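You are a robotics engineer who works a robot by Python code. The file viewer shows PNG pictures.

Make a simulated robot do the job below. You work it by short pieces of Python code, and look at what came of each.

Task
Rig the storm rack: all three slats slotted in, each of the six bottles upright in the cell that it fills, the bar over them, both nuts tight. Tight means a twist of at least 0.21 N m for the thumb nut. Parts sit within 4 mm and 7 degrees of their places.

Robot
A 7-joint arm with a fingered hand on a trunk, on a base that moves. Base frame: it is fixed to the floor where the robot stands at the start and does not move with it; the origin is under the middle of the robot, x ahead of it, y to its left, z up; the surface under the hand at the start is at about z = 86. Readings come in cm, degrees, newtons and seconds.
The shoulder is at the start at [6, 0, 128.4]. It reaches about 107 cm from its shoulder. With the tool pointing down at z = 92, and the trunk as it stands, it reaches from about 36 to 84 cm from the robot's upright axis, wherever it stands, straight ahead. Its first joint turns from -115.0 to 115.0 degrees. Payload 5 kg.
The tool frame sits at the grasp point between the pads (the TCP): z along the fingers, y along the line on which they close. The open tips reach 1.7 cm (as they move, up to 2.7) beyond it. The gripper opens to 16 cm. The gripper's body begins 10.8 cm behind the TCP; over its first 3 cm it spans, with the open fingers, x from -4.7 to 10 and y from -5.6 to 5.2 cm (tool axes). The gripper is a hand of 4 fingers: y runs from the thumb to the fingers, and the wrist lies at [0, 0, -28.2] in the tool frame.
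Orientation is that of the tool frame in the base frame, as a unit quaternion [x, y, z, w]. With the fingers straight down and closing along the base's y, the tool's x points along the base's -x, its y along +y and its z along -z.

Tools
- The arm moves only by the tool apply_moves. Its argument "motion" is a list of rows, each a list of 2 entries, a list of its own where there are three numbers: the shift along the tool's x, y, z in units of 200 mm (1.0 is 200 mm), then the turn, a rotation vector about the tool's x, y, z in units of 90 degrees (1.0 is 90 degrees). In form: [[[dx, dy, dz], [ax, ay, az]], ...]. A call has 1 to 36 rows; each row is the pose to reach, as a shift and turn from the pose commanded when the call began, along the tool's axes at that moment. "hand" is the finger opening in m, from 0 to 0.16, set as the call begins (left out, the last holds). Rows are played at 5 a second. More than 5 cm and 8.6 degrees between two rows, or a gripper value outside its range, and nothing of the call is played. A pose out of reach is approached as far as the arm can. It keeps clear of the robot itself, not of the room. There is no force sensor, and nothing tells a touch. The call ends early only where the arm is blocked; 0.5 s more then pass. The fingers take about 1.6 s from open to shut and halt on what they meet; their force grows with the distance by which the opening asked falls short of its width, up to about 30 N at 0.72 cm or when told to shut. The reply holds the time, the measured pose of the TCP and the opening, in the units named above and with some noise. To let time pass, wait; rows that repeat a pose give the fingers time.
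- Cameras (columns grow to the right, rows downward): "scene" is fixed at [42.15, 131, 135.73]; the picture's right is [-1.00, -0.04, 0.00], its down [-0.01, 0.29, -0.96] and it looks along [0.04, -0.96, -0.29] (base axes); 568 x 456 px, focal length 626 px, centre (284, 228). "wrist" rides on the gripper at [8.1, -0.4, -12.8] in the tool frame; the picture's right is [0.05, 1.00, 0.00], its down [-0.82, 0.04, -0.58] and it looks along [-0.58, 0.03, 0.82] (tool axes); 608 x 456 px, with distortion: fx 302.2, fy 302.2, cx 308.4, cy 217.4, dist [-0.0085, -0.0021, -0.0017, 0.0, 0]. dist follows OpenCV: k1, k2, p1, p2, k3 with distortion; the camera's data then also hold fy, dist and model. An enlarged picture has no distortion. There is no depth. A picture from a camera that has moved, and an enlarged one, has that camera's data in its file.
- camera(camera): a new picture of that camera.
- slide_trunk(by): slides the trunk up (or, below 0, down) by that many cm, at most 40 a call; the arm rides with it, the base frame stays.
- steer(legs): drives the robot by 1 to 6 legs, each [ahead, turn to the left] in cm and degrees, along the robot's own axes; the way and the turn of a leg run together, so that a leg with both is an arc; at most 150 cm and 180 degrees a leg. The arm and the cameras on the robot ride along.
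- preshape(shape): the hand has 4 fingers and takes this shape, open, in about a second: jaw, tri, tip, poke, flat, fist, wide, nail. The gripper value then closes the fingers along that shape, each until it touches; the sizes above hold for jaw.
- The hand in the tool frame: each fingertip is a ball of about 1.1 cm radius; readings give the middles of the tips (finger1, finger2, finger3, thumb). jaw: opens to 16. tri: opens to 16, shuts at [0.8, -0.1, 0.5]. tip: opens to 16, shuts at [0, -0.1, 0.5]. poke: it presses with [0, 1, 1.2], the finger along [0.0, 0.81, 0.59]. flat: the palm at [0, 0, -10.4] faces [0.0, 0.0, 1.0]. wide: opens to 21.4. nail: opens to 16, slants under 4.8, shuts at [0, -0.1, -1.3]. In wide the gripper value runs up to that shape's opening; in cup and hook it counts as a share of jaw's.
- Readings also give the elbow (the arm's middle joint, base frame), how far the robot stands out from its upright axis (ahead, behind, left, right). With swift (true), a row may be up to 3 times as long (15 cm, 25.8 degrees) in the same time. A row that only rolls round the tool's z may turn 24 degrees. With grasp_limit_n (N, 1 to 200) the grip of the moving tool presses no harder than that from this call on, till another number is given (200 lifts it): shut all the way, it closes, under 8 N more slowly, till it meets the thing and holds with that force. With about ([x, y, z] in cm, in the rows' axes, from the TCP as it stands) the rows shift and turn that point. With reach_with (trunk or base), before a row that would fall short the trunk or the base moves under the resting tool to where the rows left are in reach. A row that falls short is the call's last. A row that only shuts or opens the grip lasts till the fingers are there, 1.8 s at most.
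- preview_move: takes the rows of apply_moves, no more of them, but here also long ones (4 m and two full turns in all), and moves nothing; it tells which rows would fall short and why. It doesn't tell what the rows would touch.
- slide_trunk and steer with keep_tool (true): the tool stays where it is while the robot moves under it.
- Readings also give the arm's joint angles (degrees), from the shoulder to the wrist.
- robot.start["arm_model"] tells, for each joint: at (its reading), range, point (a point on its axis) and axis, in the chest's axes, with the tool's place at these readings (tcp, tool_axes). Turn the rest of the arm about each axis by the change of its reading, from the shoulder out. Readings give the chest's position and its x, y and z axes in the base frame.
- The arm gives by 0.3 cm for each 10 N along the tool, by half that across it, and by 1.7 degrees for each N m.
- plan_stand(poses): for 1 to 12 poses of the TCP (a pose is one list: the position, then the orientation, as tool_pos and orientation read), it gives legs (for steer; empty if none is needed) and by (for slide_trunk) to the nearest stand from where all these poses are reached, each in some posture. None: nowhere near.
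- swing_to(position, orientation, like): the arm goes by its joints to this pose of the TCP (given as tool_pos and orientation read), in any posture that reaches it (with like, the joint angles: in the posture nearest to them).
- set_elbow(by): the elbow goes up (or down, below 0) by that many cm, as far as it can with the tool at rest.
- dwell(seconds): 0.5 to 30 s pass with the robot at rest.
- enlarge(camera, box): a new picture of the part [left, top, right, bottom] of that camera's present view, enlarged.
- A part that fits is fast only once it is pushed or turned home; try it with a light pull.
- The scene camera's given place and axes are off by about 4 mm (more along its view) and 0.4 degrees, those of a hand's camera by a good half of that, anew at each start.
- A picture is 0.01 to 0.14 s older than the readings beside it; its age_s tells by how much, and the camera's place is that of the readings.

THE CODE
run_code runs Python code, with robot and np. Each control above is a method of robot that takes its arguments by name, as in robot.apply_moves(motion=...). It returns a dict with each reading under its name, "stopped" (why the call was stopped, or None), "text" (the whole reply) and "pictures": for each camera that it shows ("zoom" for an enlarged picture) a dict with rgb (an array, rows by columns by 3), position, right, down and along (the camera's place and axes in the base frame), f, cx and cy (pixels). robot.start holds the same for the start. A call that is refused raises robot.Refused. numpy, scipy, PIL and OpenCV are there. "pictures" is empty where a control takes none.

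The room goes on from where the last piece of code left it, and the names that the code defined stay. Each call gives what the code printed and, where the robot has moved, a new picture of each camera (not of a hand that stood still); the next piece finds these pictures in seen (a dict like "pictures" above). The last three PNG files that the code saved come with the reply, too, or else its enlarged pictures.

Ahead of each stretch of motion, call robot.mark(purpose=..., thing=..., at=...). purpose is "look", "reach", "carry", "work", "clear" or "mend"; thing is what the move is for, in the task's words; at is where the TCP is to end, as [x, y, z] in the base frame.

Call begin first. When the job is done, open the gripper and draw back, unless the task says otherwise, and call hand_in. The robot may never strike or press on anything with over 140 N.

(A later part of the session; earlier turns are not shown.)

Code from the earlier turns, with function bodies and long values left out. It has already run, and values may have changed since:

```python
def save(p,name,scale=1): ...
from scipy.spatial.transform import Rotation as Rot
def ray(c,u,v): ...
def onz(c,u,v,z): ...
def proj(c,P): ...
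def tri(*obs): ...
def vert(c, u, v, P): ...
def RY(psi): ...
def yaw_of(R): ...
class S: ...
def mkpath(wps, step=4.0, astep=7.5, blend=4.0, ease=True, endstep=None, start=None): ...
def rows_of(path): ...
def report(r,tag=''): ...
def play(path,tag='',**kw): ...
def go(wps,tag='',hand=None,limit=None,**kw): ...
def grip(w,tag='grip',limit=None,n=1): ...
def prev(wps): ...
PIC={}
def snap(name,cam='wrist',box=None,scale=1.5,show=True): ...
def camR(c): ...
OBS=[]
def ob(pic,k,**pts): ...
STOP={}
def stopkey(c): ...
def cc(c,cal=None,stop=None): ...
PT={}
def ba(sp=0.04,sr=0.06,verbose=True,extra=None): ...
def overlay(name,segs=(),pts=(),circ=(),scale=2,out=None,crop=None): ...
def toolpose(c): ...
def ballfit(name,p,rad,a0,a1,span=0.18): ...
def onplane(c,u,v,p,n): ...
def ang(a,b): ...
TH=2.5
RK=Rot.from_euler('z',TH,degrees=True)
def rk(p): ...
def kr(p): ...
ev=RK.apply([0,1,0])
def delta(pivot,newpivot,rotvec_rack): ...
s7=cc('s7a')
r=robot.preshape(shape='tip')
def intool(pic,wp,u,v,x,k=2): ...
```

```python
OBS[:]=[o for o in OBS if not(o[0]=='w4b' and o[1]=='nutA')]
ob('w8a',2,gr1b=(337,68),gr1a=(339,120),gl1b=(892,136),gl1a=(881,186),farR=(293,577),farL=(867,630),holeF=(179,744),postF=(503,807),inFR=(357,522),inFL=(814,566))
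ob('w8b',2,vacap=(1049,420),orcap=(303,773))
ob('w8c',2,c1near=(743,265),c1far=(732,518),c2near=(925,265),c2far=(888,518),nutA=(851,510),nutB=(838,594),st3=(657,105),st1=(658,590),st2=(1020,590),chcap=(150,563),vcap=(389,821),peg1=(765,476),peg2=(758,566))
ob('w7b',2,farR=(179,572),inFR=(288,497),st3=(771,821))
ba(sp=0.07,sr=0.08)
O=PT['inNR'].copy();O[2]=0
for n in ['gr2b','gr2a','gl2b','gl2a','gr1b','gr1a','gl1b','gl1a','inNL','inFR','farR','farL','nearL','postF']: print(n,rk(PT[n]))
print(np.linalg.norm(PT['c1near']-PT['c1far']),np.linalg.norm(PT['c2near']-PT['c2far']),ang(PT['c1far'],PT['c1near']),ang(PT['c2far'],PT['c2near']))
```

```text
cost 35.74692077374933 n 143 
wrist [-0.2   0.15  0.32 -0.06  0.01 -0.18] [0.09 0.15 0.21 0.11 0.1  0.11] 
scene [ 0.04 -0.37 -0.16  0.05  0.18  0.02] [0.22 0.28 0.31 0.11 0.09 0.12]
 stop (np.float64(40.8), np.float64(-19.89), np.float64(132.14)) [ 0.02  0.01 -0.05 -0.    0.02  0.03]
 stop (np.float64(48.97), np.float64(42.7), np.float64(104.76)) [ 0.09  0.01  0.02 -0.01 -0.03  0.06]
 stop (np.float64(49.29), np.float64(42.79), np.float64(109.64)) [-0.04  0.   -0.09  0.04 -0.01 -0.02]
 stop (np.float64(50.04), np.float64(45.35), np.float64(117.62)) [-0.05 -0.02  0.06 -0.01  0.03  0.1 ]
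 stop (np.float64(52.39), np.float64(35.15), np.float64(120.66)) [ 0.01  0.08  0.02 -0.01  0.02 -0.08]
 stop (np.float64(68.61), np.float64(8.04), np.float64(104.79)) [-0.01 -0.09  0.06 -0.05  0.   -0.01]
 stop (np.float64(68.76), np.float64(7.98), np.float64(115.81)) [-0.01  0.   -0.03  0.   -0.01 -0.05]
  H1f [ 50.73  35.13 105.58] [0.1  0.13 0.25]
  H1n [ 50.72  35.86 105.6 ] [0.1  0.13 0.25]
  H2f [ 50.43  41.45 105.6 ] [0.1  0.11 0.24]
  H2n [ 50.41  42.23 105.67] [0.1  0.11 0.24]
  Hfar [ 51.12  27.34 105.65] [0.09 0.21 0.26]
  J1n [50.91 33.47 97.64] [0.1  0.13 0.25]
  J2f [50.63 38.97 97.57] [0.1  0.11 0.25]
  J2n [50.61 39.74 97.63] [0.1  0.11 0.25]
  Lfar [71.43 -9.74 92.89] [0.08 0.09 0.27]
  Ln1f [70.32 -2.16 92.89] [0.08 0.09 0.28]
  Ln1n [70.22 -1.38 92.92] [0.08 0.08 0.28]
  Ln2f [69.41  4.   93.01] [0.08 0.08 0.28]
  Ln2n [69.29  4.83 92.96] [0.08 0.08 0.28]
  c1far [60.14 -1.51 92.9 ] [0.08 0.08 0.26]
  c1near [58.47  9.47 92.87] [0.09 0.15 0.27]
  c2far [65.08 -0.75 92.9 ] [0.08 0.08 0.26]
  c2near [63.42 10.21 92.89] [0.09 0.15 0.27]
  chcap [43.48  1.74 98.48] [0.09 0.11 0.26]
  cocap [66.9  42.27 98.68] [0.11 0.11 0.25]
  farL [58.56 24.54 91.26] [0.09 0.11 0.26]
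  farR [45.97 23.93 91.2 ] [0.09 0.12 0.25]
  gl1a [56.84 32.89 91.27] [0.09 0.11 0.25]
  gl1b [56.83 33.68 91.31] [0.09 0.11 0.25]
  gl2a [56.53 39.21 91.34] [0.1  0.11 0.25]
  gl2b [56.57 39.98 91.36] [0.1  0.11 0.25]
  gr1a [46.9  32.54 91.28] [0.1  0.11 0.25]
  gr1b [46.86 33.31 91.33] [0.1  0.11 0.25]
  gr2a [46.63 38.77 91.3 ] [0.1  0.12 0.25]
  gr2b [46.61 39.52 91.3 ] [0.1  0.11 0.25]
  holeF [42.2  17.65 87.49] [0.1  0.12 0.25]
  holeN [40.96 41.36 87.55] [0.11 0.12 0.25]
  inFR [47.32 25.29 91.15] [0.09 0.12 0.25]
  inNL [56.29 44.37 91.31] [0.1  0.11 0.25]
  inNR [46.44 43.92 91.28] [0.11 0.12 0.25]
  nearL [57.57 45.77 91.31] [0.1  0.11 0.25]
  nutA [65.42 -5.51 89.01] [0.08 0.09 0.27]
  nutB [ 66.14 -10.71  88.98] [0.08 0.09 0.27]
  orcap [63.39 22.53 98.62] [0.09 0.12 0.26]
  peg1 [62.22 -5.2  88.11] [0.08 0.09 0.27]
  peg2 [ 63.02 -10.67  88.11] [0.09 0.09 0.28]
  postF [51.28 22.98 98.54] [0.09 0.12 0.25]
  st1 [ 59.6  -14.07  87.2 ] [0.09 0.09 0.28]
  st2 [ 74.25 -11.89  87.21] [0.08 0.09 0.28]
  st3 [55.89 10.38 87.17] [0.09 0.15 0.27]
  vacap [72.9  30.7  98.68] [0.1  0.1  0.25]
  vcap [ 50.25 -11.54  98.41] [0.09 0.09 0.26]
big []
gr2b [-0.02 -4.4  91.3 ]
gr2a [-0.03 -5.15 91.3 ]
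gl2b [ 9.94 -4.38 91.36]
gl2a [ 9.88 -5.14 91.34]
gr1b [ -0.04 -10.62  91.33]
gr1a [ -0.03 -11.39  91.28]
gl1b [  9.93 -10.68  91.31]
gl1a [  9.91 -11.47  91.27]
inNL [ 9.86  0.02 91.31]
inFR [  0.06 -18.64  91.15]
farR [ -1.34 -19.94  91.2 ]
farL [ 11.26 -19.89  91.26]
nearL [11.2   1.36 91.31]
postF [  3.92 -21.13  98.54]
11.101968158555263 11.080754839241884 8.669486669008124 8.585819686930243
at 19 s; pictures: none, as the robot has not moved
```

```python
FW=[0.4,3.5,16];FJ=np.array([[[3.45,-10.95],[4.75,-5.0],[3.0,-1.24],[1.1,.6]],[[3.45,-10.95],[5.79,-5.2],[4.49,-1.29],[2.77,.6]],[[3.45,-10.95],[7.0,-6.0],[8.33,-1.92],[8.95,.65]]])
TJ=np.array([[[-3.95,-10.5],[-5.33,-4.98],[-2.73,-1.95],[-1.4,.3]],[[-3.95,-10.5],[-6.26,-5.35],[-4.03,-1.79],[-2.97,.41]],[[-3.95,-10.5],[-6.84,-5.62],[-8.05,-1.62],[-8.9,.67]]])
IDLE=np.array([[3.45,-10.95],[7.83,-6.48],[10.44,-3.31],[12.03,-1.2]])
def itp(J,w): return np.array([[np.interp(w,FW,J[:,a,b]) for b in range(2)] for a in range(4)])
def chain(J,x,rad,kr_,hw,tag):
    out=[]
    for a in range(3):
        for t in np.linspace(0,1,8): q=J[a]*(1-t)+J[a+1]*t;out.append((x,q[0],q[1],rad[a]*(1-t)+rad[a+1]*t,tag+('tip' if a==2 and t>.5 else '')))
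    for a in (1,2):
        for t in np.linspace(0,2*np.pi,13)[:-1]:
            for sx in (-1,1): out.append((x+sx*hw[a-1],J[a][0]+kr_[a-1]*np.cos(t),J[a][1]+kr_[a-1]*np.sin(t),0,tag+'k'))
    d=(J[3]-J[2])/np.linalg.norm(J[3]-J[2]);n=np.array([d[1],-d[0]])*np.sign(J[0][0]);q=J[3]+d*1.1+n*0.8
    for sx in (-.45,.45): out.append((x+sx,q[0],q[1],0.1,tag+'nail'))
    return out
def handpts(shape,w,wside=None):
    o=chain(itp(TJ,w),0,[1.5,1.4,1.2,1.15],[1.5,1.28],[1.35,1.25],'T')+chain(itp(FJ,w),0,[1.2,1.2,1.15,1.1],[1.25,1.13],[1.15,1.1],'F2')
    for x,t in ((3,'F1'),(-3,'F3')):
        act=shape=='jaw' or (shape=='tri' and x>0)
        o+=chain(itp(FJ,w if wside is None else wside) if act else IDLE,x,[1.2,1.2,1.15,1.1],[1.25,1.13],[1.15,1.1],t)
    for x in (-3,0,3):
        for y in (-3,0,3): o.append((x,y,-13,2.6,'palm'))
    o.append((8.6,-.4,-13.5,2.0,'cam'))
    return np.array([a[:4] for a in o],float),[a[4] for a in o]
SC={}
def box(c,size,yaw): return ('box',np.array(c,float),np.array(size,float)/2,yaw)
def cyl(c,r,z0,z1): return ('cyl',np.array([c[0],c[1],(z0+z1)/2]),r,(z1-z0)/2)
def rbox(u0,u1,v0,v1,z0,z1): return box(kr([(u0+u1)/2,(v0+v1)/2,(z0+z1)/2]),[u1-u0,v1-v0,z1-z0],TH)
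def sdf(o,P):
    if o[0]=='box':
        q=np.abs(Rot.from_euler('z',-o[3],degrees=True).apply(P-o[1]))-o[2]
    else:
        d=P-o[1];q=np.stack([np.hypot(d[:,0],d[:,1])-o[2],np.abs(d[:,2])-o[3]],1)
    return np.linalg.norm(np.maximum(q,0),axis=1)+np.minimum(q.max(1),0)
ZT=86.2;ZF=87.2;ZW=91.3;ZS=92.9
SC['table']=[box([70,20,ZT-2],[70,100,4],0)]
SC['walls']=[rbox(-1.35,0,-19.9,1.35,ZT,ZW),rbox(9.9,11.25,-19.9,1.35,ZT,ZW),rbox(0,9.9,0,1.35,ZT,ZW),rbox(0,9.9,-19.9,-18.6,ZT,ZW)]
SC['long']=[rbox(3.58,4.14,-19.15,0.6,ZF,ZS)]
for n,v in (('postN',2.55),('postF',-21.1)): SC[n]=[cyl(kr([3.87,v,0]),0.85,ZF,95.9),cyl(kr([3.87,v,0]),0.42,ZF,98.55)]
BOT={'violet':dict(c=PT['vcap'][:2],size=(5.2,5.2),yaw=0),'cherry':dict(c=PT['chcap'][:2],size=(3.1,6.8),yaw=-22),'coffee':dict(c=PT['cocap'][:2],size=(6.8,5.2),yaw=26),
     'vanilla':dict(c=PT['vacap'][:2],size=(5.2,4.1),yaw=36),'mint':dict(c=np.array([70.9,21.7]),size=(3.1,5.2),yaw=-17),'orange':dict(c=PT['orcap'][:2],size=(3.1,4.1),yaw=3)}
def setbot(n,c=None,yaw=None,z0=ZT):
    b=BOT[n];c=b['c'] if c is None else c;yaw=b['yaw'] if yaw is None else yaw
    body=cyl(c,b['size'][0]/2,z0,z0+8.3) if n=='violet' else box([c[0],c[1],z0+4.15],[*b['size'],8.3],yaw)
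    SC[n]=[body,cyl(c,0.8,z0,z0+12.3),cyl(c,0.92,z0+10.2,z0+12.4)]
for n in BOT: setbot(n)
for n in ('c1','c2'): SC[n]=[box([*((PT[n+'far']+PT[n+'near'])/2)[:2],(ZF+ZS)/2],[0.56,11.1,ZS-ZF],8.6)]
SC['nuts']=[cyl(PT[n],1.5,ZF,89) for n in ('nutA','nutB')]
def clear(p,R,shape='tip',w=1,skip=(),wside=None,top=3,hp=None):
    H,tags=hp or handpts(shape,w,wside);P=np.array(p)+R.apply(H[:,:3]);res=[]
    for n,os_ in SC.items():
        if n in skip: continue
        d=np.min([sdf(o,P) for o in os_],0)-H[:,3];j=d.argmin();res.append((round(float(d[j]),2),n,tags[j]))
    return sorted(res)[:top]
def lean(psi,a): return RY(psi)*Rot.from_euler('y',a,degrees=True)
for gname,v in (('g1',-11.04),('g2',-4.77)):
  for psi in (2.5,-177.5):
    L=[]
    for u in (5.4,5.7,6.0,7,8,8.5):
      for a in (-25,-20,-15,-10,-5,0,5,10,15,20,25):
        R=lean(psi,a);p=kr([u,v,ZS-1.15])-R.apply([0,0,0.5])
        L.append((min(clear(p,R,'tip',w)[0] for w in (0.5,2)),u,a))
    print(gname,psi,sorted(L,reverse=True)[:5],[l for l in L if l[2]==0])
```

```text
g1 2.5 [((0.35, 'walls', 'Ttip'), 8.5, 10), ((0.35, 'walls', 'F2tip'), 8.5, 5), ((0.33, 'walls', 'Ttip'), 8.5, 15), ((0.26, 'postN', 'F1nail'), 8.5, 0), ((0.21, 'postN', 'F1nail'), 8, 15)] [((0.01, 'long', 'Tk'), 5.4, 0), ((-0.18, 'postN', 'F1nail'), 5.7, 0), ((-0.46, 'postN', 'F1nail'), 6.0, 0), ((-0.54, 'postN', 'F1nail'), 7, 0), ((-0.22, 'postN', 'F1nail'), 8, 0), ((0.26, 'postN', 'F1nail'), 8.5, 0)]
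g1 -177.5 [((0.5, 'orange', 'F1'), 8, -25), ((0.4, 'postF', 'F3k'), 8, -20), ((0.33, 'walls', 'Ttip'), 8.5, -15), ((0.32, 'walls', 'Ttip'), 8.5, -20), ((0.25, 'postF', 'F3k'), 8.5, -10)] [((-0.53, 'postF', 'F3'), 5.4, 0), ((-0.82, 'postF', 'F3'), 5.7, 0), ((-1.05, 'postF', 'F3'), 6.0, 0), ((-1.49, 'postF', 'F3'), 7, 0), ((-0.86, 'postF', 'F3'), 8, 0), ((-0.37, 'postF', 'F3'), 8.5, 0)]
g2 2.5 [((0.85, 'postN', 'F1k'), 7, 20), ((0.82, 'walls', 'F2k'), 7, 25), ((0.8, 'walls', 'Ttip'), 8, 15), ((0.79, 'walls', 'Ttip'), 8, 20), ((0.76, 'walls', 'Ttip'), 8, 25)] [((-0.08, 'postN', 'F1k'), 5.4, 0), ((-0.32, 'postN', 'F1'), 5.7, 0), ((-0.58, 'postN', 'F1'), 6.0, 0), ((-0.99, 'postN', 'F1'), 7, 0), ((-0.36, 'postN', 'F1'), 8, 0), ((0.07, 'postN', 'F1k'), 8.5, 0)]
g2 -177.5 [((0.49, 'long', 'F3tip'), 8, -10), ((0.35, 'walls', 'Ttip'), 8.5, -10), ((0.35, 'walls', 'F2tip'), 8.5, -5), ((0.34, 'walls', 'F2tip'), 8.5, 0), ((0.33, 'walls', 'Ttip'), 8.5, -15)] [((-0.24, 'postN', 'Tk'), 5.4, 0), ((-0.06, 'long', 'F3tip'), 5.7, 0), ((-0.3, 'long', 'F3tip'), 6.0, 0), ((-0.55, 'long', 'F3tip'), 7, 0), ((-0.08, 'long', 'F3tip'), 8, 0), ((0.34, 'walls', 'F2tip'), 8.5, 0)]
at 19 s; pictures: none, as the robot has not moved
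```

```python
def tiltv(R,a): return Rot.from_rotvec(RK.apply([a,0,0]),degrees=True)*R
for gname,v in (('g1',-11.04),('g2',-4.77)):
    L=[]
    for u in (6.5,7,7.5,8,8.25,8.5):
      for a in (10,15,20,25,30):
        cl=[]
        for tl in (0,5):
            R=tiltv(lean(2.5,a),tl);p=kr([u,v,ZS-1.1])-R.apply([0,0,0.5])
            cl+=[clear(p,R,'tip',w)[0] for w in (0.5,2)]
        L.append((min(cl),u,a))
    print(gname,sorted(L,reverse=True)[:6])
def pickpose(n,u,a,depth=1.1):
    d=PT[n+'near']-PT[n+'far'];d[2]=0;d/=np.linalg.norm(d);psi=ang(PT[n+'far'],PT[n+'near'])-90
    c=(PT[n+'near']+PT[n+'far'])/2;q=c-d*(u-4.95);q[2]=ZS-depth;R=lean(psi,a)
    return q-R.apply([0,-0.15,0.5]),R
for n in ('c1','c2'):
    for w in (1.8,2.4):
        p,R=pickpose(n,8.25,20);print(n,w,p,clear(p,R,'tip',w,skip=[n]))
p,R=pickpose('c2',8.25,20)
Rr=lean(2.5,20)
prev([(p+[0,0,10],R),(p,R),(p+[0,0,14],R),(kr([8.25,-11,105]),Rr),(kr([8.25,-11,92]),Rr)])
```

```text
g1 [((0.31, 'walls', 'F3tip'), 8.25, 15), ((0.3, 'walls', 'Ttip'), 8.5, 10), ((0.29, 'postN', 'F1nail'), 8.25, 10), ((0.28, 'walls', 'Ttip'), 8.5, 15), ((0.21, 'postN', 'F1nail'), 8, 15), ((0.15, 'walls', 'F3tip'), 8.5, 20)]
g2 [((0.97, 'walls', 'F2k'), 7.5, 20), ((0.87, 'walls', 'F2k'), 7.5, 25), ((0.87, 'walls', 'F2k'), 7, 25), ((0.87, 'walls', 'F2k'), 6.5, 25), ((0.86, 'postN', 'F1k'), 7, 20), ((0.77, 'walls', 'Ttip'), 8, 15)]
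c1 1.8 [59.97  0.57 92.27] [(-0.09, 'c2', 'F2'), (3.99, 'table', 'F2nail'), (5.26, 'nuts', 'F2k')]
c1 2.4 [59.97  0.57 92.27] [(-0.32, 'c2', 'F2'), (3.99, 'table', 'F2nail'), (5.23, 'nuts', 'F2k')]
c2 1.8 [64.92  1.32 92.27] [(0.46, 'c1', 'Tk'), (3.99, 'table', 'F2nail'), (5.19, 'nuts', 'Ttip')]
c2 2.4 [64.92  1.32 92.27] [(0.21, 'c1', 'Tk'), (3.99, 'table', 'F2nail'), (5.26, 'nuts', 'Ttip')]
every row is in reach
fingertips at the last pose, as now bent (base frame): [[52.2, 45.2, 93.9], [54.6, 42.1, 91.1], [57.9, 45.5, 91.9], [55.4, 24.4, 91.2]]
at 19 s; pictures: scene, wrist
```

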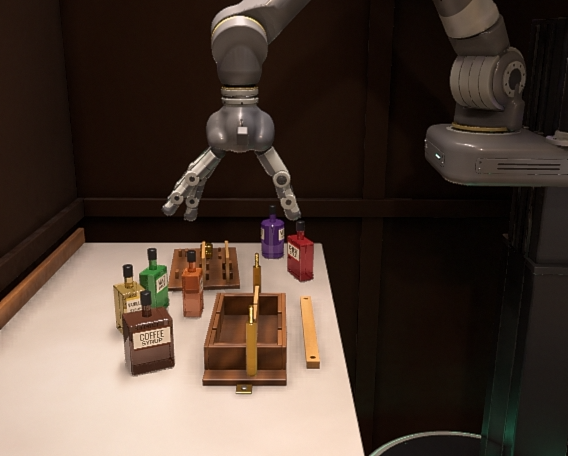

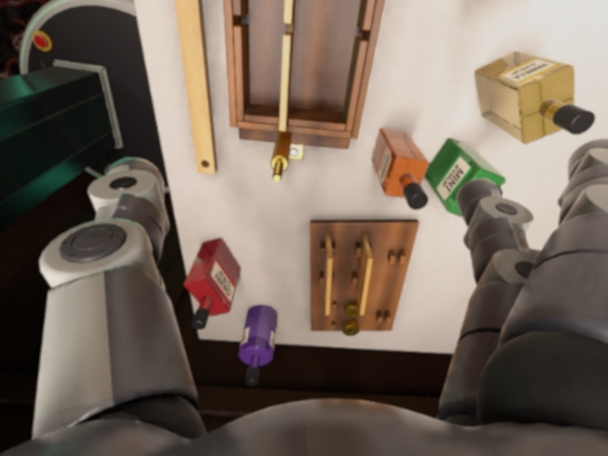

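```python
def pathclear(path,shape,w,skip=()):
    hp=handpts(shape,w);return min(clear(p,R,skip=skip,hp=hp)[0]+(i,) for i,(p,R) in enumerate(path))
pg,Rg=pickpose('c2',7.3,20)
pg=pg+[0,0,0.2]  # commanded z reads 0.2 above the true one
wps=[([63,6,106],lean(-82,15)),(pg+[0,0,5],Rg)]
print(pathclear(mkpath(wps),'tip',16),pathclear(mkpath(wps),'tip',2))
robot.mark(purpose='reach',thing='first cross slat',at=list(pg))
r=go(wps,'above c2',hand=2.0)
snap('w9',show=False);print(toolpose('w9')[0],S.p)
snap('w9a',box=[160,30,460,260],scale=2)
snap('s9a','scene',box=[140,170,260,300],scale=2)
```

```text
(4.1, 'c1', 'Ttip', 9) (2.96, 'c2', 'F2nail', 9)
above c2 t 21.4 stop None pos [64.9, 2.04, 97.25] err [ 0.12 -0.22 -0.22] rot err [ 0.1  -0.19  0.02] yaw -81.4 w 2.55 
   J [6.9, 49.6, -0.3, 89.6, 10.9, 57.6, -49.9] tips [[2.97, 12.44, -1.5], [0.05, 1.88, 0.57], [-2.99, 12.53, -1.51], [0.08, -2.71, 0.34]]
[64.94  2.04 97.2 ] [64.78  2.26 97.47]
at 21 s; pictures: scene, wrist, w9a.png, s9a.png
```

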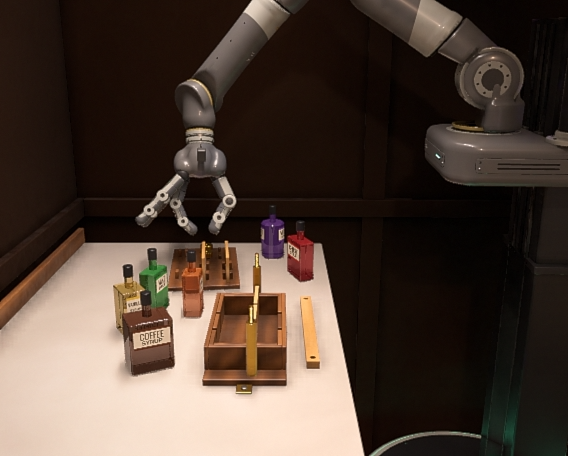

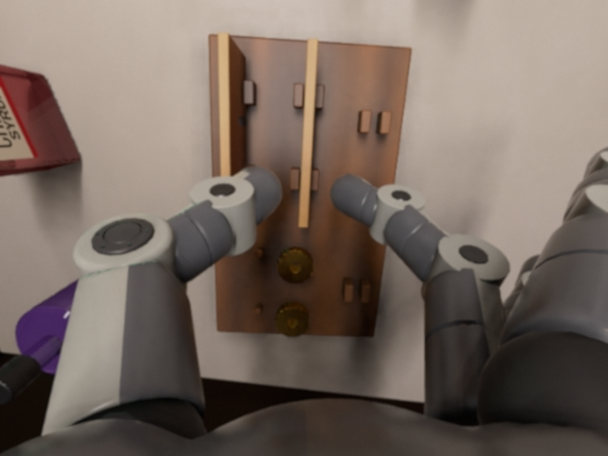

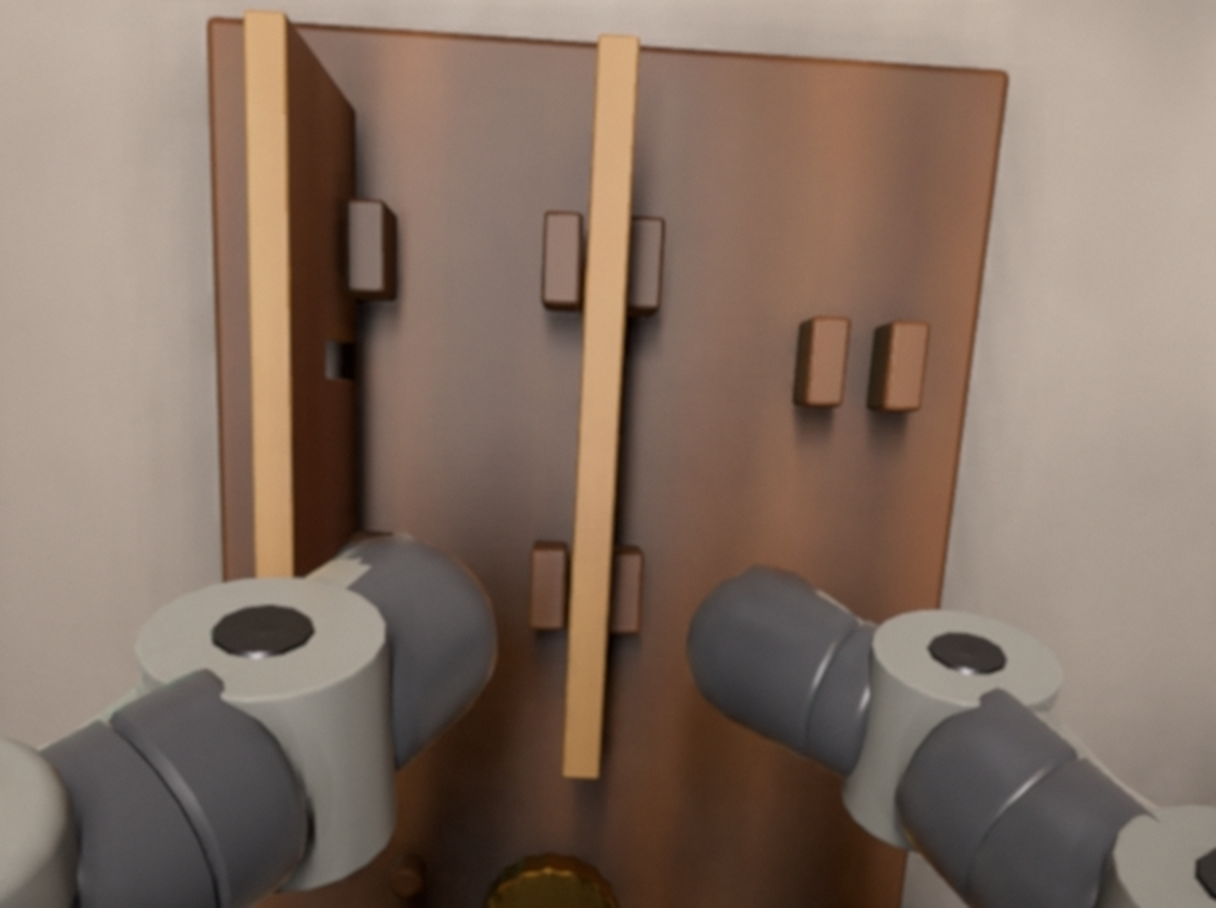

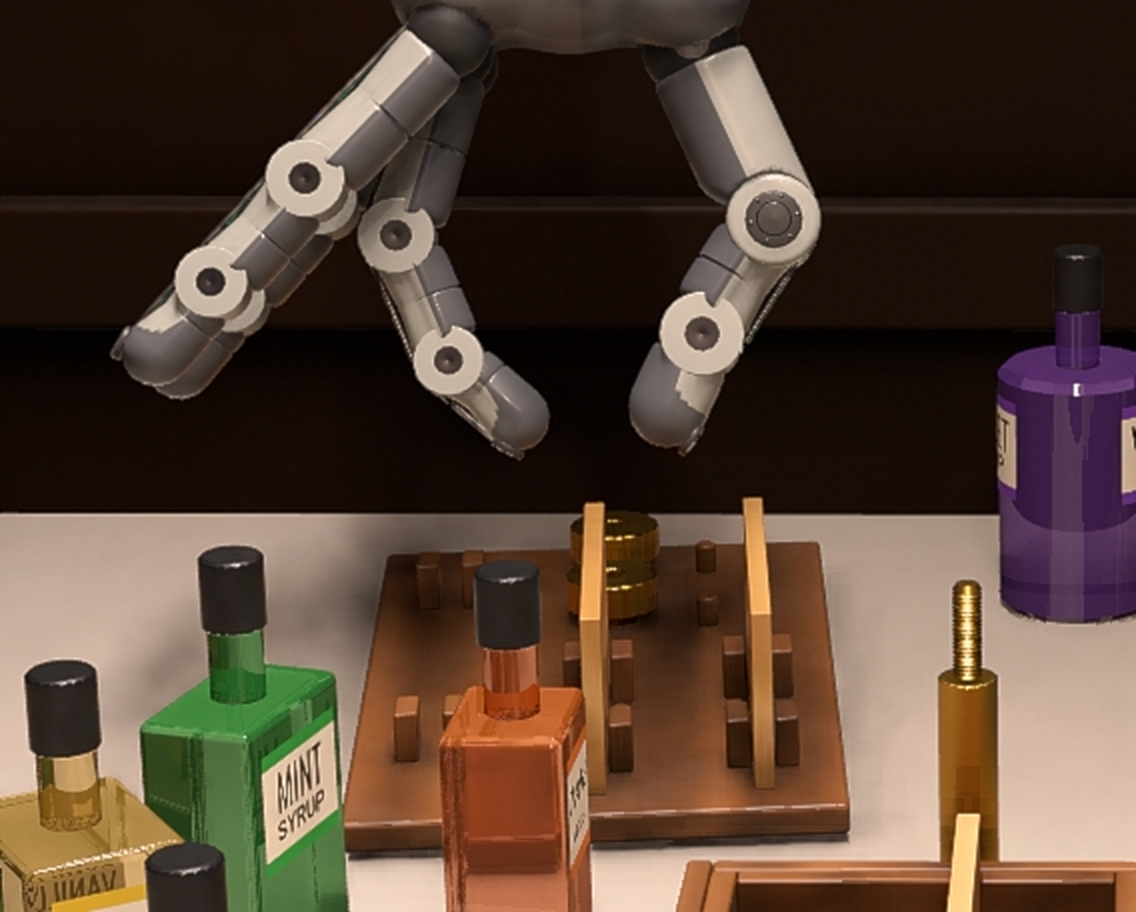

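```python
ob('w9a',2,c2near=(619,38),c2far=(582,777),c1near=(266,13),st3=(209,18))
ba(sp=0.07,sr=0.08,verbose=False);O=PT['inNR'].copy();O[2]=0
def truepose(wp):
    p,R=toolpose(wp);k=stopkey(PIC[wp])
    if k in STOP: p=p+STOP[k][:3]
    return 0.6*p+0.4*PIC[wp]['meas'][0],R
err=truepose('w9')[0]-S.p;print('err',err,PT['c2far'],PT['c2near'])
pg,Rg=pickpose('c2',7.3,20);pg=pg+Rg.apply([0,0.15,0])
print(clear(pg,Rg,'tip',2.6,skip=['c2']))
r=go([(pg-err,Rg)],'at c2',step=2.5)
snap('w10',show=False)
r=grip(0,limit=20)
snap('w11',show=False);print(toolpose('w10')[0],toolpose('w11')[0],pg)
snap('w11a',box=[160,0,460,260],scale=2)
snap('s11a','scene',box=[140,190,260,300],scale=2)
```

```text
cost 36.98098885417262 n 147 
wrist [-0.21  0.08  0.41 -0.03 -0.01 -0.17] [0.09 0.12 0.18 0.1  0.09 0.1 ] 
scene [ 0.01 -0.3  -0.21  0.02  0.2   0.02] [0.21 0.25 0.3  0.11 0.08 0.11]
big []
err [ 0.14 -0.2  -0.23] [65.07 -0.75 92.75] [63.43 10.13 92.69]
[(0.26, 'c1', 'Tk'), (3.98, 'table', 'F2nail'), (6.05, 'nuts', 'Ttip')]
at c2 t 22.7 stop None pos [64.82, 2.47, 92.46] err [ 0.04  0.03 -0.04] rot err [ 0.1  -0.19  0.02] yaw -81.4 w 2.19 
   J [7.2, 54.8, 0.7, 88.3, 12.9, 53.1, -50.0] tips [[2.97, 12.44, -1.5], [0.02, 2.01, 0.55], [-3.05, 12.36, -1.4], [-0.07, -2.27, 0.43]]
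grip t 24.4 stop None pos [64.81, 2.48, 92.45] err [ 0.03  0.04 -0.05] rot err [ 0.04 -0.26 -0.07] yaw -81.5 w 0.43 
   J [7.2, 54.8, 0.7, 88.3, 12.9, 53.0, -49.9] tips [[2.94, 11.37, -0.65], [0.02, 0.93, 0.43], [-2.98, 11.35, -0.59], [0.01, -1.28, 0.27]]
[64.98  2.5  92.33] [64.97  2.52 92.32] [64.92  2.24 92.27]
at 24 s; pictures: scene, wrist, w11a.png, s11a.png
```

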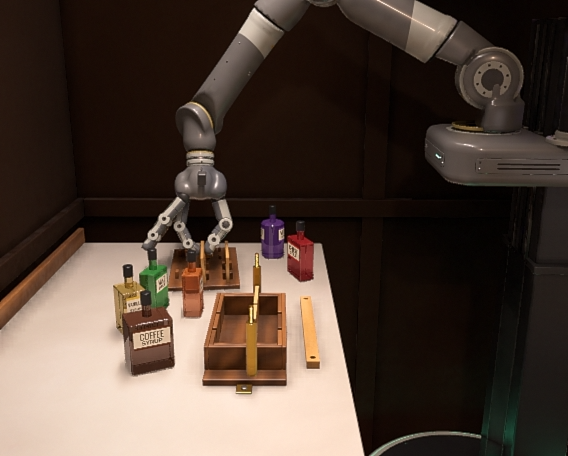

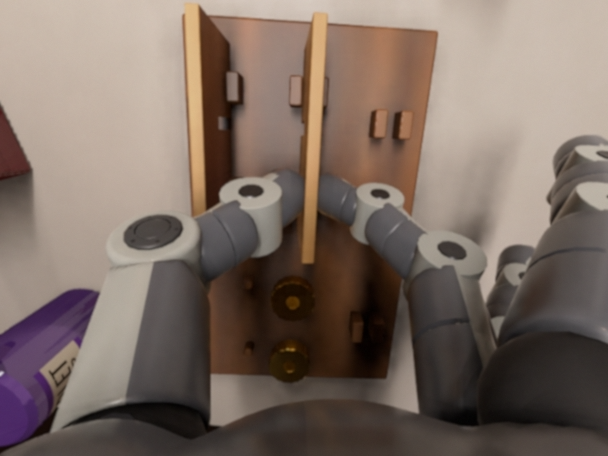

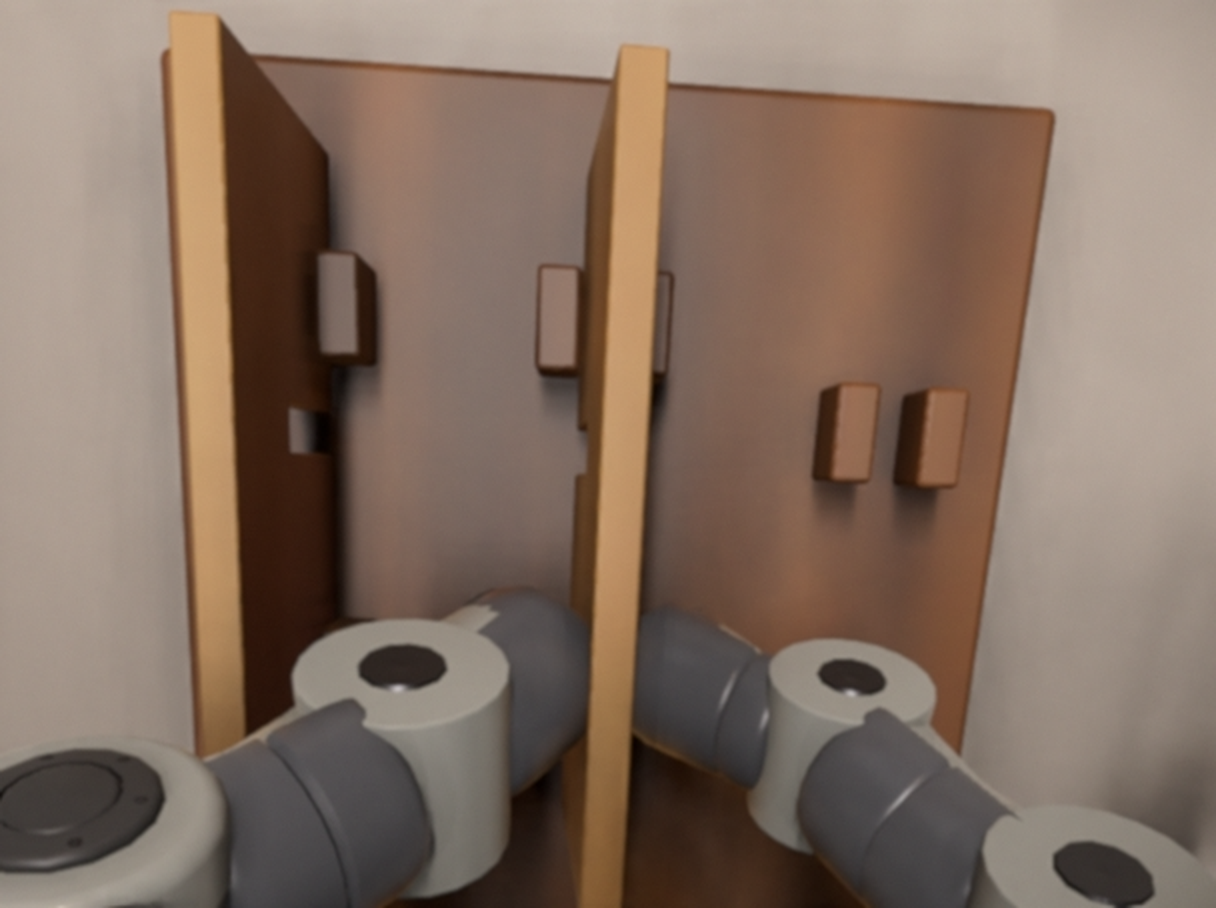

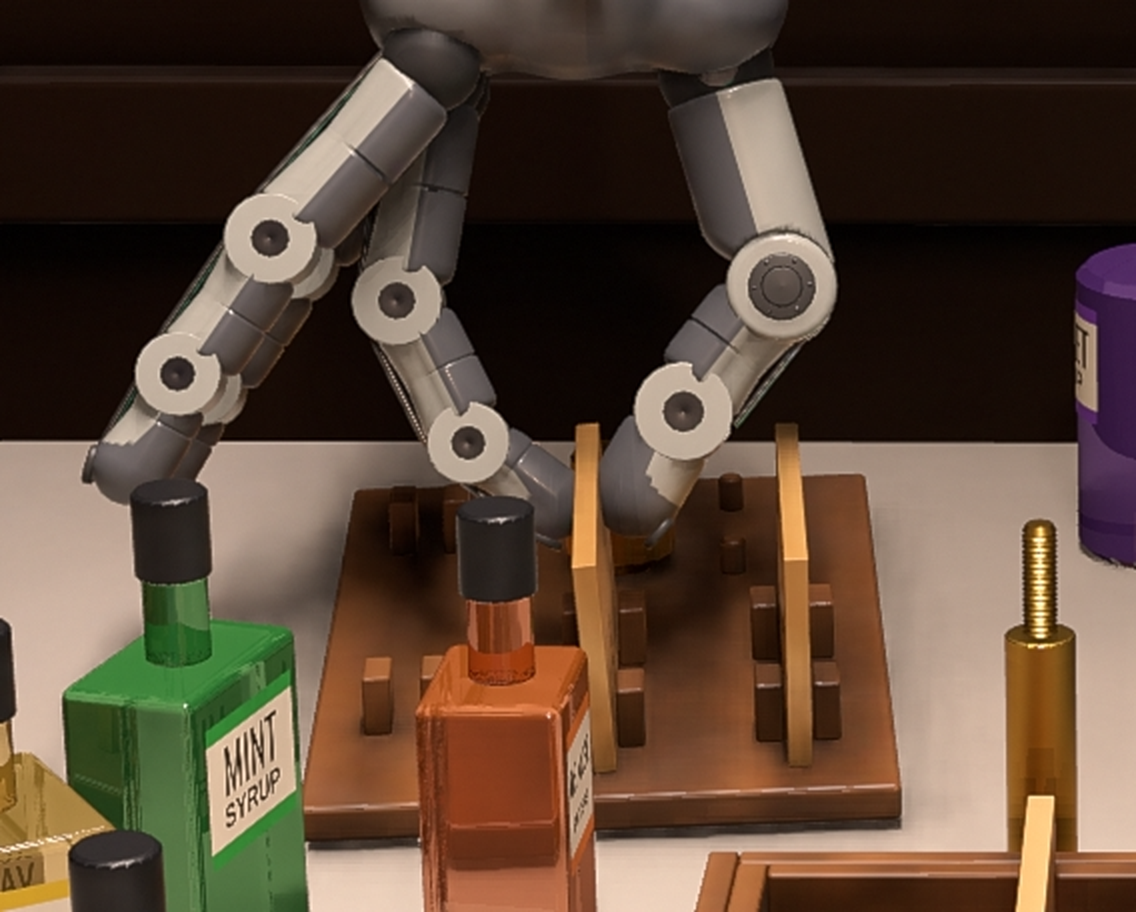

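```python
IDLE=np.array([[3.45,-10.95],[7.6,-6.25],[10.0,-2.9],[11.35,-0.62]])
del SC['c2']
Rr=tiltv(lean(2.5,20),4)
pr=kr([7.05,-4.77,99.3])-Rr.apply([0,-0.15,0.4])
wps=[(S.p+[0,0,13],S.R),(pr+[0,0,5.5],Rr),(pr,Rr)]
path=mkpath(wps,blend=5);print(len(path),pathclear(path[3:],'tip',0.5))
for z in (0,2,4,6,7.2): print(clear(pr-[0,0,z],Rr,'tip',0.5))
robot.mark(purpose='carry',thing='first cross slat',at=list(pr-[0,0,7]))
r=play(path,'over g2')
snap('w12',show=False);print(rk(toolpose('w12')[0]),rk(S.p))
snap('w12a',box=[130,0,490,300],scale=2)
snap('s12a','scene',box=[195,250,315,365],scale=2)
```

```text
17 (4.0, 'postN', 'F1tip', 13)
[(4.0, 'postN', 'F1tip'), (5.44, 'long', 'F2nail'), (7.02, 'walls', 'F2nail')]
[(2.81, 'postN', 'F1tip'), (3.64, 'long', 'F2nail'), (5.27, 'walls', 'F2nail')]
[(1.79, 'postN', 'F1k'), (2.19, 'long', 'F2nail'), (3.75, 'walls', 'Ttip')]
[(1.01, 'postN', 'F1'), (1.75, 'long', 'F2tip'), (2.31, 'walls', 'Ttip')]
[(0.79, 'postN', 'F1'), (1.65, 'walls', 'F2k'), (1.74, 'long', 'F2tip')]
over g2 t 28.3 stop None pos [53.85, 39.54, 99.38] err [ 0.03 -0.08 -0.31] rot err [-0.08 -0.03 -0.05] yaw 2.5 w 0.43 
   J [-24.3, 59.3, 16.5, 68.0, -23.8, 81.7, -81.6] tips [[2.97, 9.88, 0.29], [0.02, 0.93, 0.43], [-2.97, 9.89, 0.38], [0.01, -1.28, 0.27]]
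[ 7.17 -4.69 99.54] [ 7.19 -4.65 99.69]
at 28 s; pictures: scene, wrist, w12a.png, s12a.png
```

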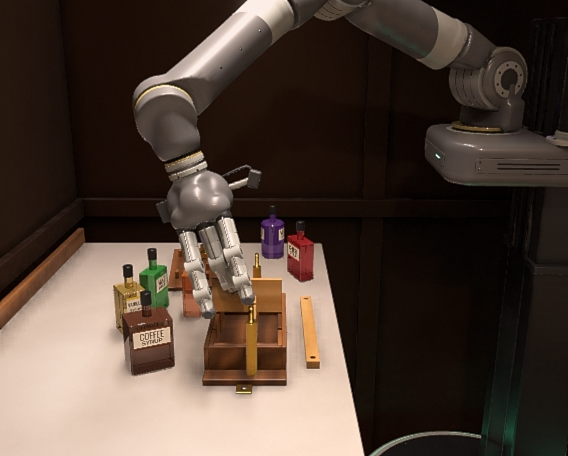

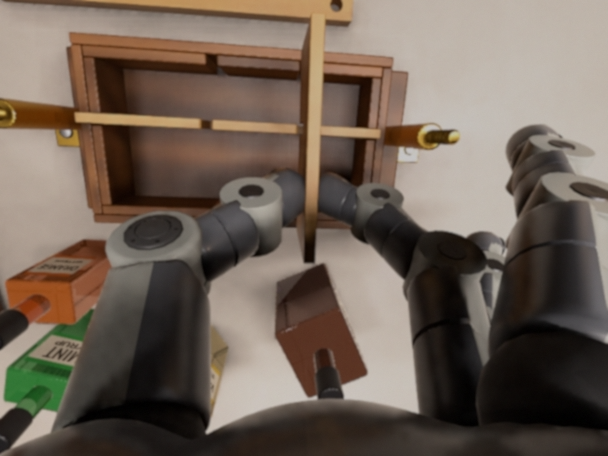

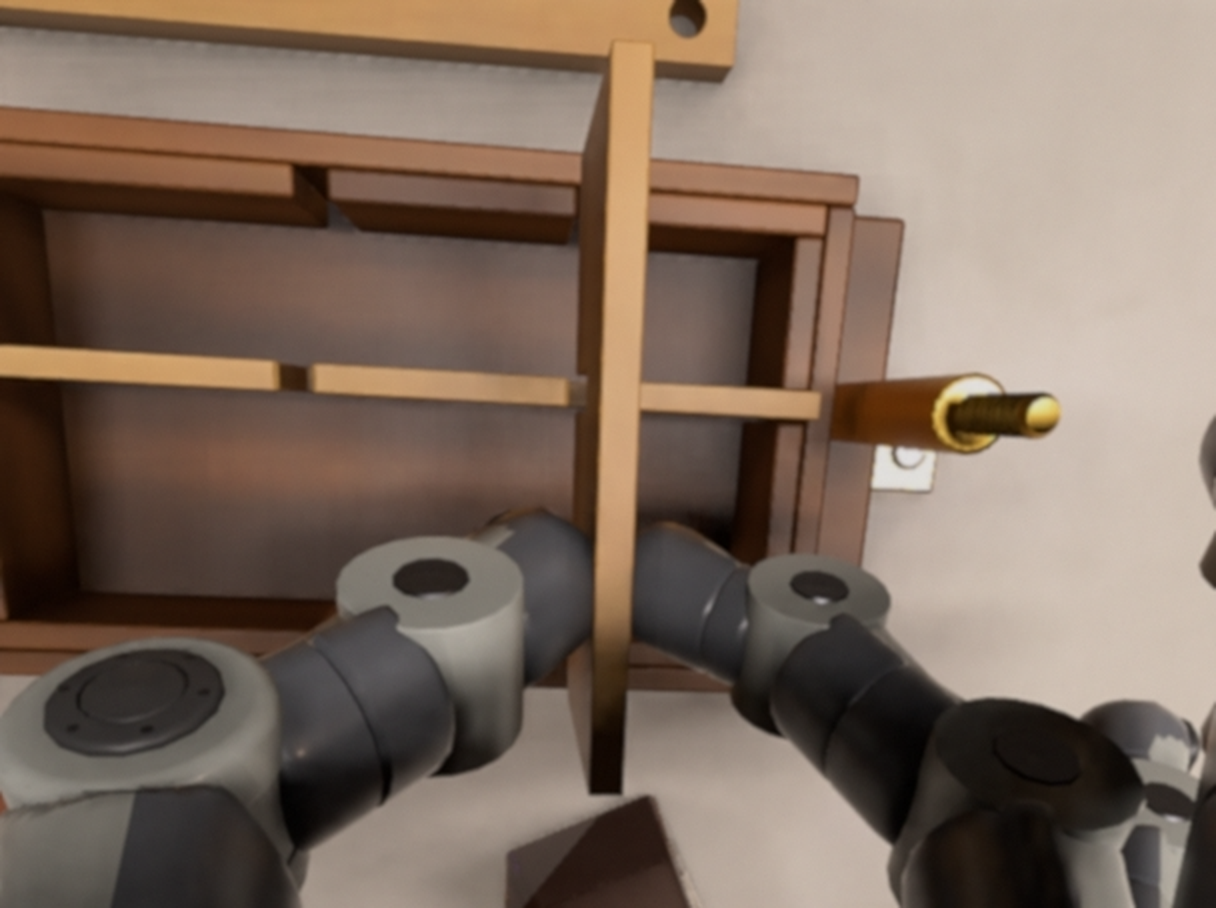

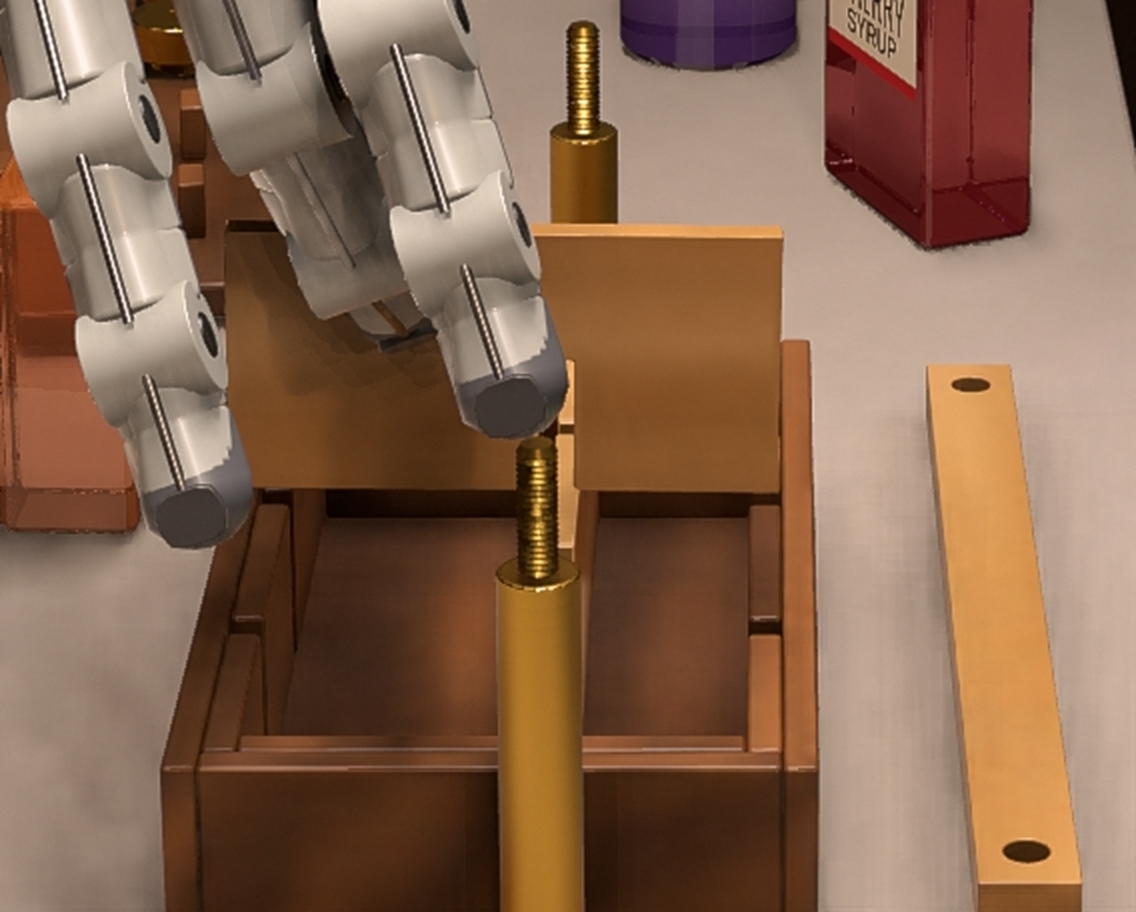

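```python
ob('w12a',2,K1=(632,43),K2=(605,793),nearR=(858,177),inNR=(795,237),gr1a=(291,196),gr1b=(341,199),gr2a=(574,215),postN=(1043,414),holeN=(687,17),Kb=(583,152),R1f=(279,376),R1n=(314,378),R2f=(569,392),Rnear=(820,405))
ob('w8a',2,R1n=(552,108),R1f=(549,162))
ob('s12a',2,K1=(782,232),K2=(226,226),postN=(537,443),postF=(582,27),holeN=(1027,851),nearR=(818,769),nearL=(161,769))
ob('i',1.5,postN=(435,222))
ob('w12',1,farR=(69,33),farL=(95,221),postF=(3,114)) if False else None
ba(sp=0.07,sr=0.08,verbose=False);O=PT['inNR'].copy();O[2]=0
for n in ['K1','K2','gr2b','gr2a','gl2b','gl2a','gr1b','gr1a','gl1b','gl1a','inNL','postN','postF','R1f','R1n']: print(n,rk(PT[n]))
w=cc('w12a');s12=cc('s12a');eu=RK.apply([1,0,0])
zt_=PT['K1'][2]
print('R2f',rk(onz(w,569/2,392/2,PT['R1f'][2])),'Rnear',rk(onz(w,820/2,405/2,PT['R1f'][2])))
print('bottom corner thumb side',rk(onz(w,583/2,152/2,zt_-5.6)),'top corners',rk(onz(w,611/2,42/2,zt_)),rk(onz(w,653/2,44/2,zt_)))
for u,v in [(782,238),(779,492),(577,490),(226,232)]: print(rk(onplane(s12,u/2,v/2,kr([0,-4.5,0]),ev)))
```

```text
cost 50.51843625035467 n 169 
wrist [-0.21  0.09  0.41 -0.03 -0.   -0.18] [0.06 0.09 0.16 0.09 0.09 0.08] 
scene [ 0.01 -0.29 -0.2   0.03  0.2   0.01] [0.17 0.22 0.26 0.1  0.07 0.1 ]
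big [('w12a', 'gr1b', array([-6. , -0.3]))]
K1 [-0.7  -4.9  99.73]
K2 [10.33 -4.71 99.95]
gr2b [-0.04 -4.41 91.18]
gr2a [-0.06 -5.17 91.15]
gl2b [ 9.94 -4.39 91.22]
gl2a [ 9.87 -5.16 91.2 ]
gr1b [ -0.05 -10.61  91.21]
gr1a [ -0.06 -11.43  91.15]
gl1b [  9.92 -10.7   91.18]
gl1a [  9.9  -11.49  91.13]
inNL [ 9.86  0.01 91.18]
postN [ 3.85  2.61 98.51]
postF [  3.9  -21.17  98.4 ]
R1f [  3.82 -11.6   92.43]
R1n [  3.84 -10.78  92.73]
R2f [ 3.82 -5.21 92.43] Rnear [ 3.8   0.65 92.43]
bottom corner thumb side [-0.68 -5.21 94.13] top corners [-0.69 -5.19 99.73] [-0.71 -4.61 99.73]
[-0.7  -4.5  99.76]
[-0.63 -4.5  94.28]
[ 3.43 -4.5  94.33]
[10.3 -4.5 99.9]
at 28 s; pictures: none, as the robot has not moved
```

```python
p1,R1=delta([4.85,-4.805,97.0],[4.92,-4.79,95.8],[0,0.8,-1.0])
r=go([(p1,R1)],'square',step=1.0)
snap('w13',show=False);print(rk(toolpose('w13')[0]),rk(S.p))
snap('w13a',box=[130,0,490,300],scale=2)
snap('s13a','scene',box=[195,250,315,365],scale=2)
```

```text
square t 29.5 stop None pos [53.94, 39.58, 98.13] err [ 0.01 -0.01 -0.32] rot err [0.03 0.01 0.15] yaw 1.6 w 0.43 
   J [-24.1, 61.0, 16.5, 66.9, -23.4, 81.6, -81.4] tips [[2.97, 9.88, 0.29], [0.02, 0.93, 0.43], [-2.97, 9.89, 0.38], [0.01, -1.28, 0.27]]
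[ 7.38 -4.79 98.12] [ 7.29 -4.67 98.45]
at 30 s; pictures: scene, wrist, w13a.png, s13a.png
```

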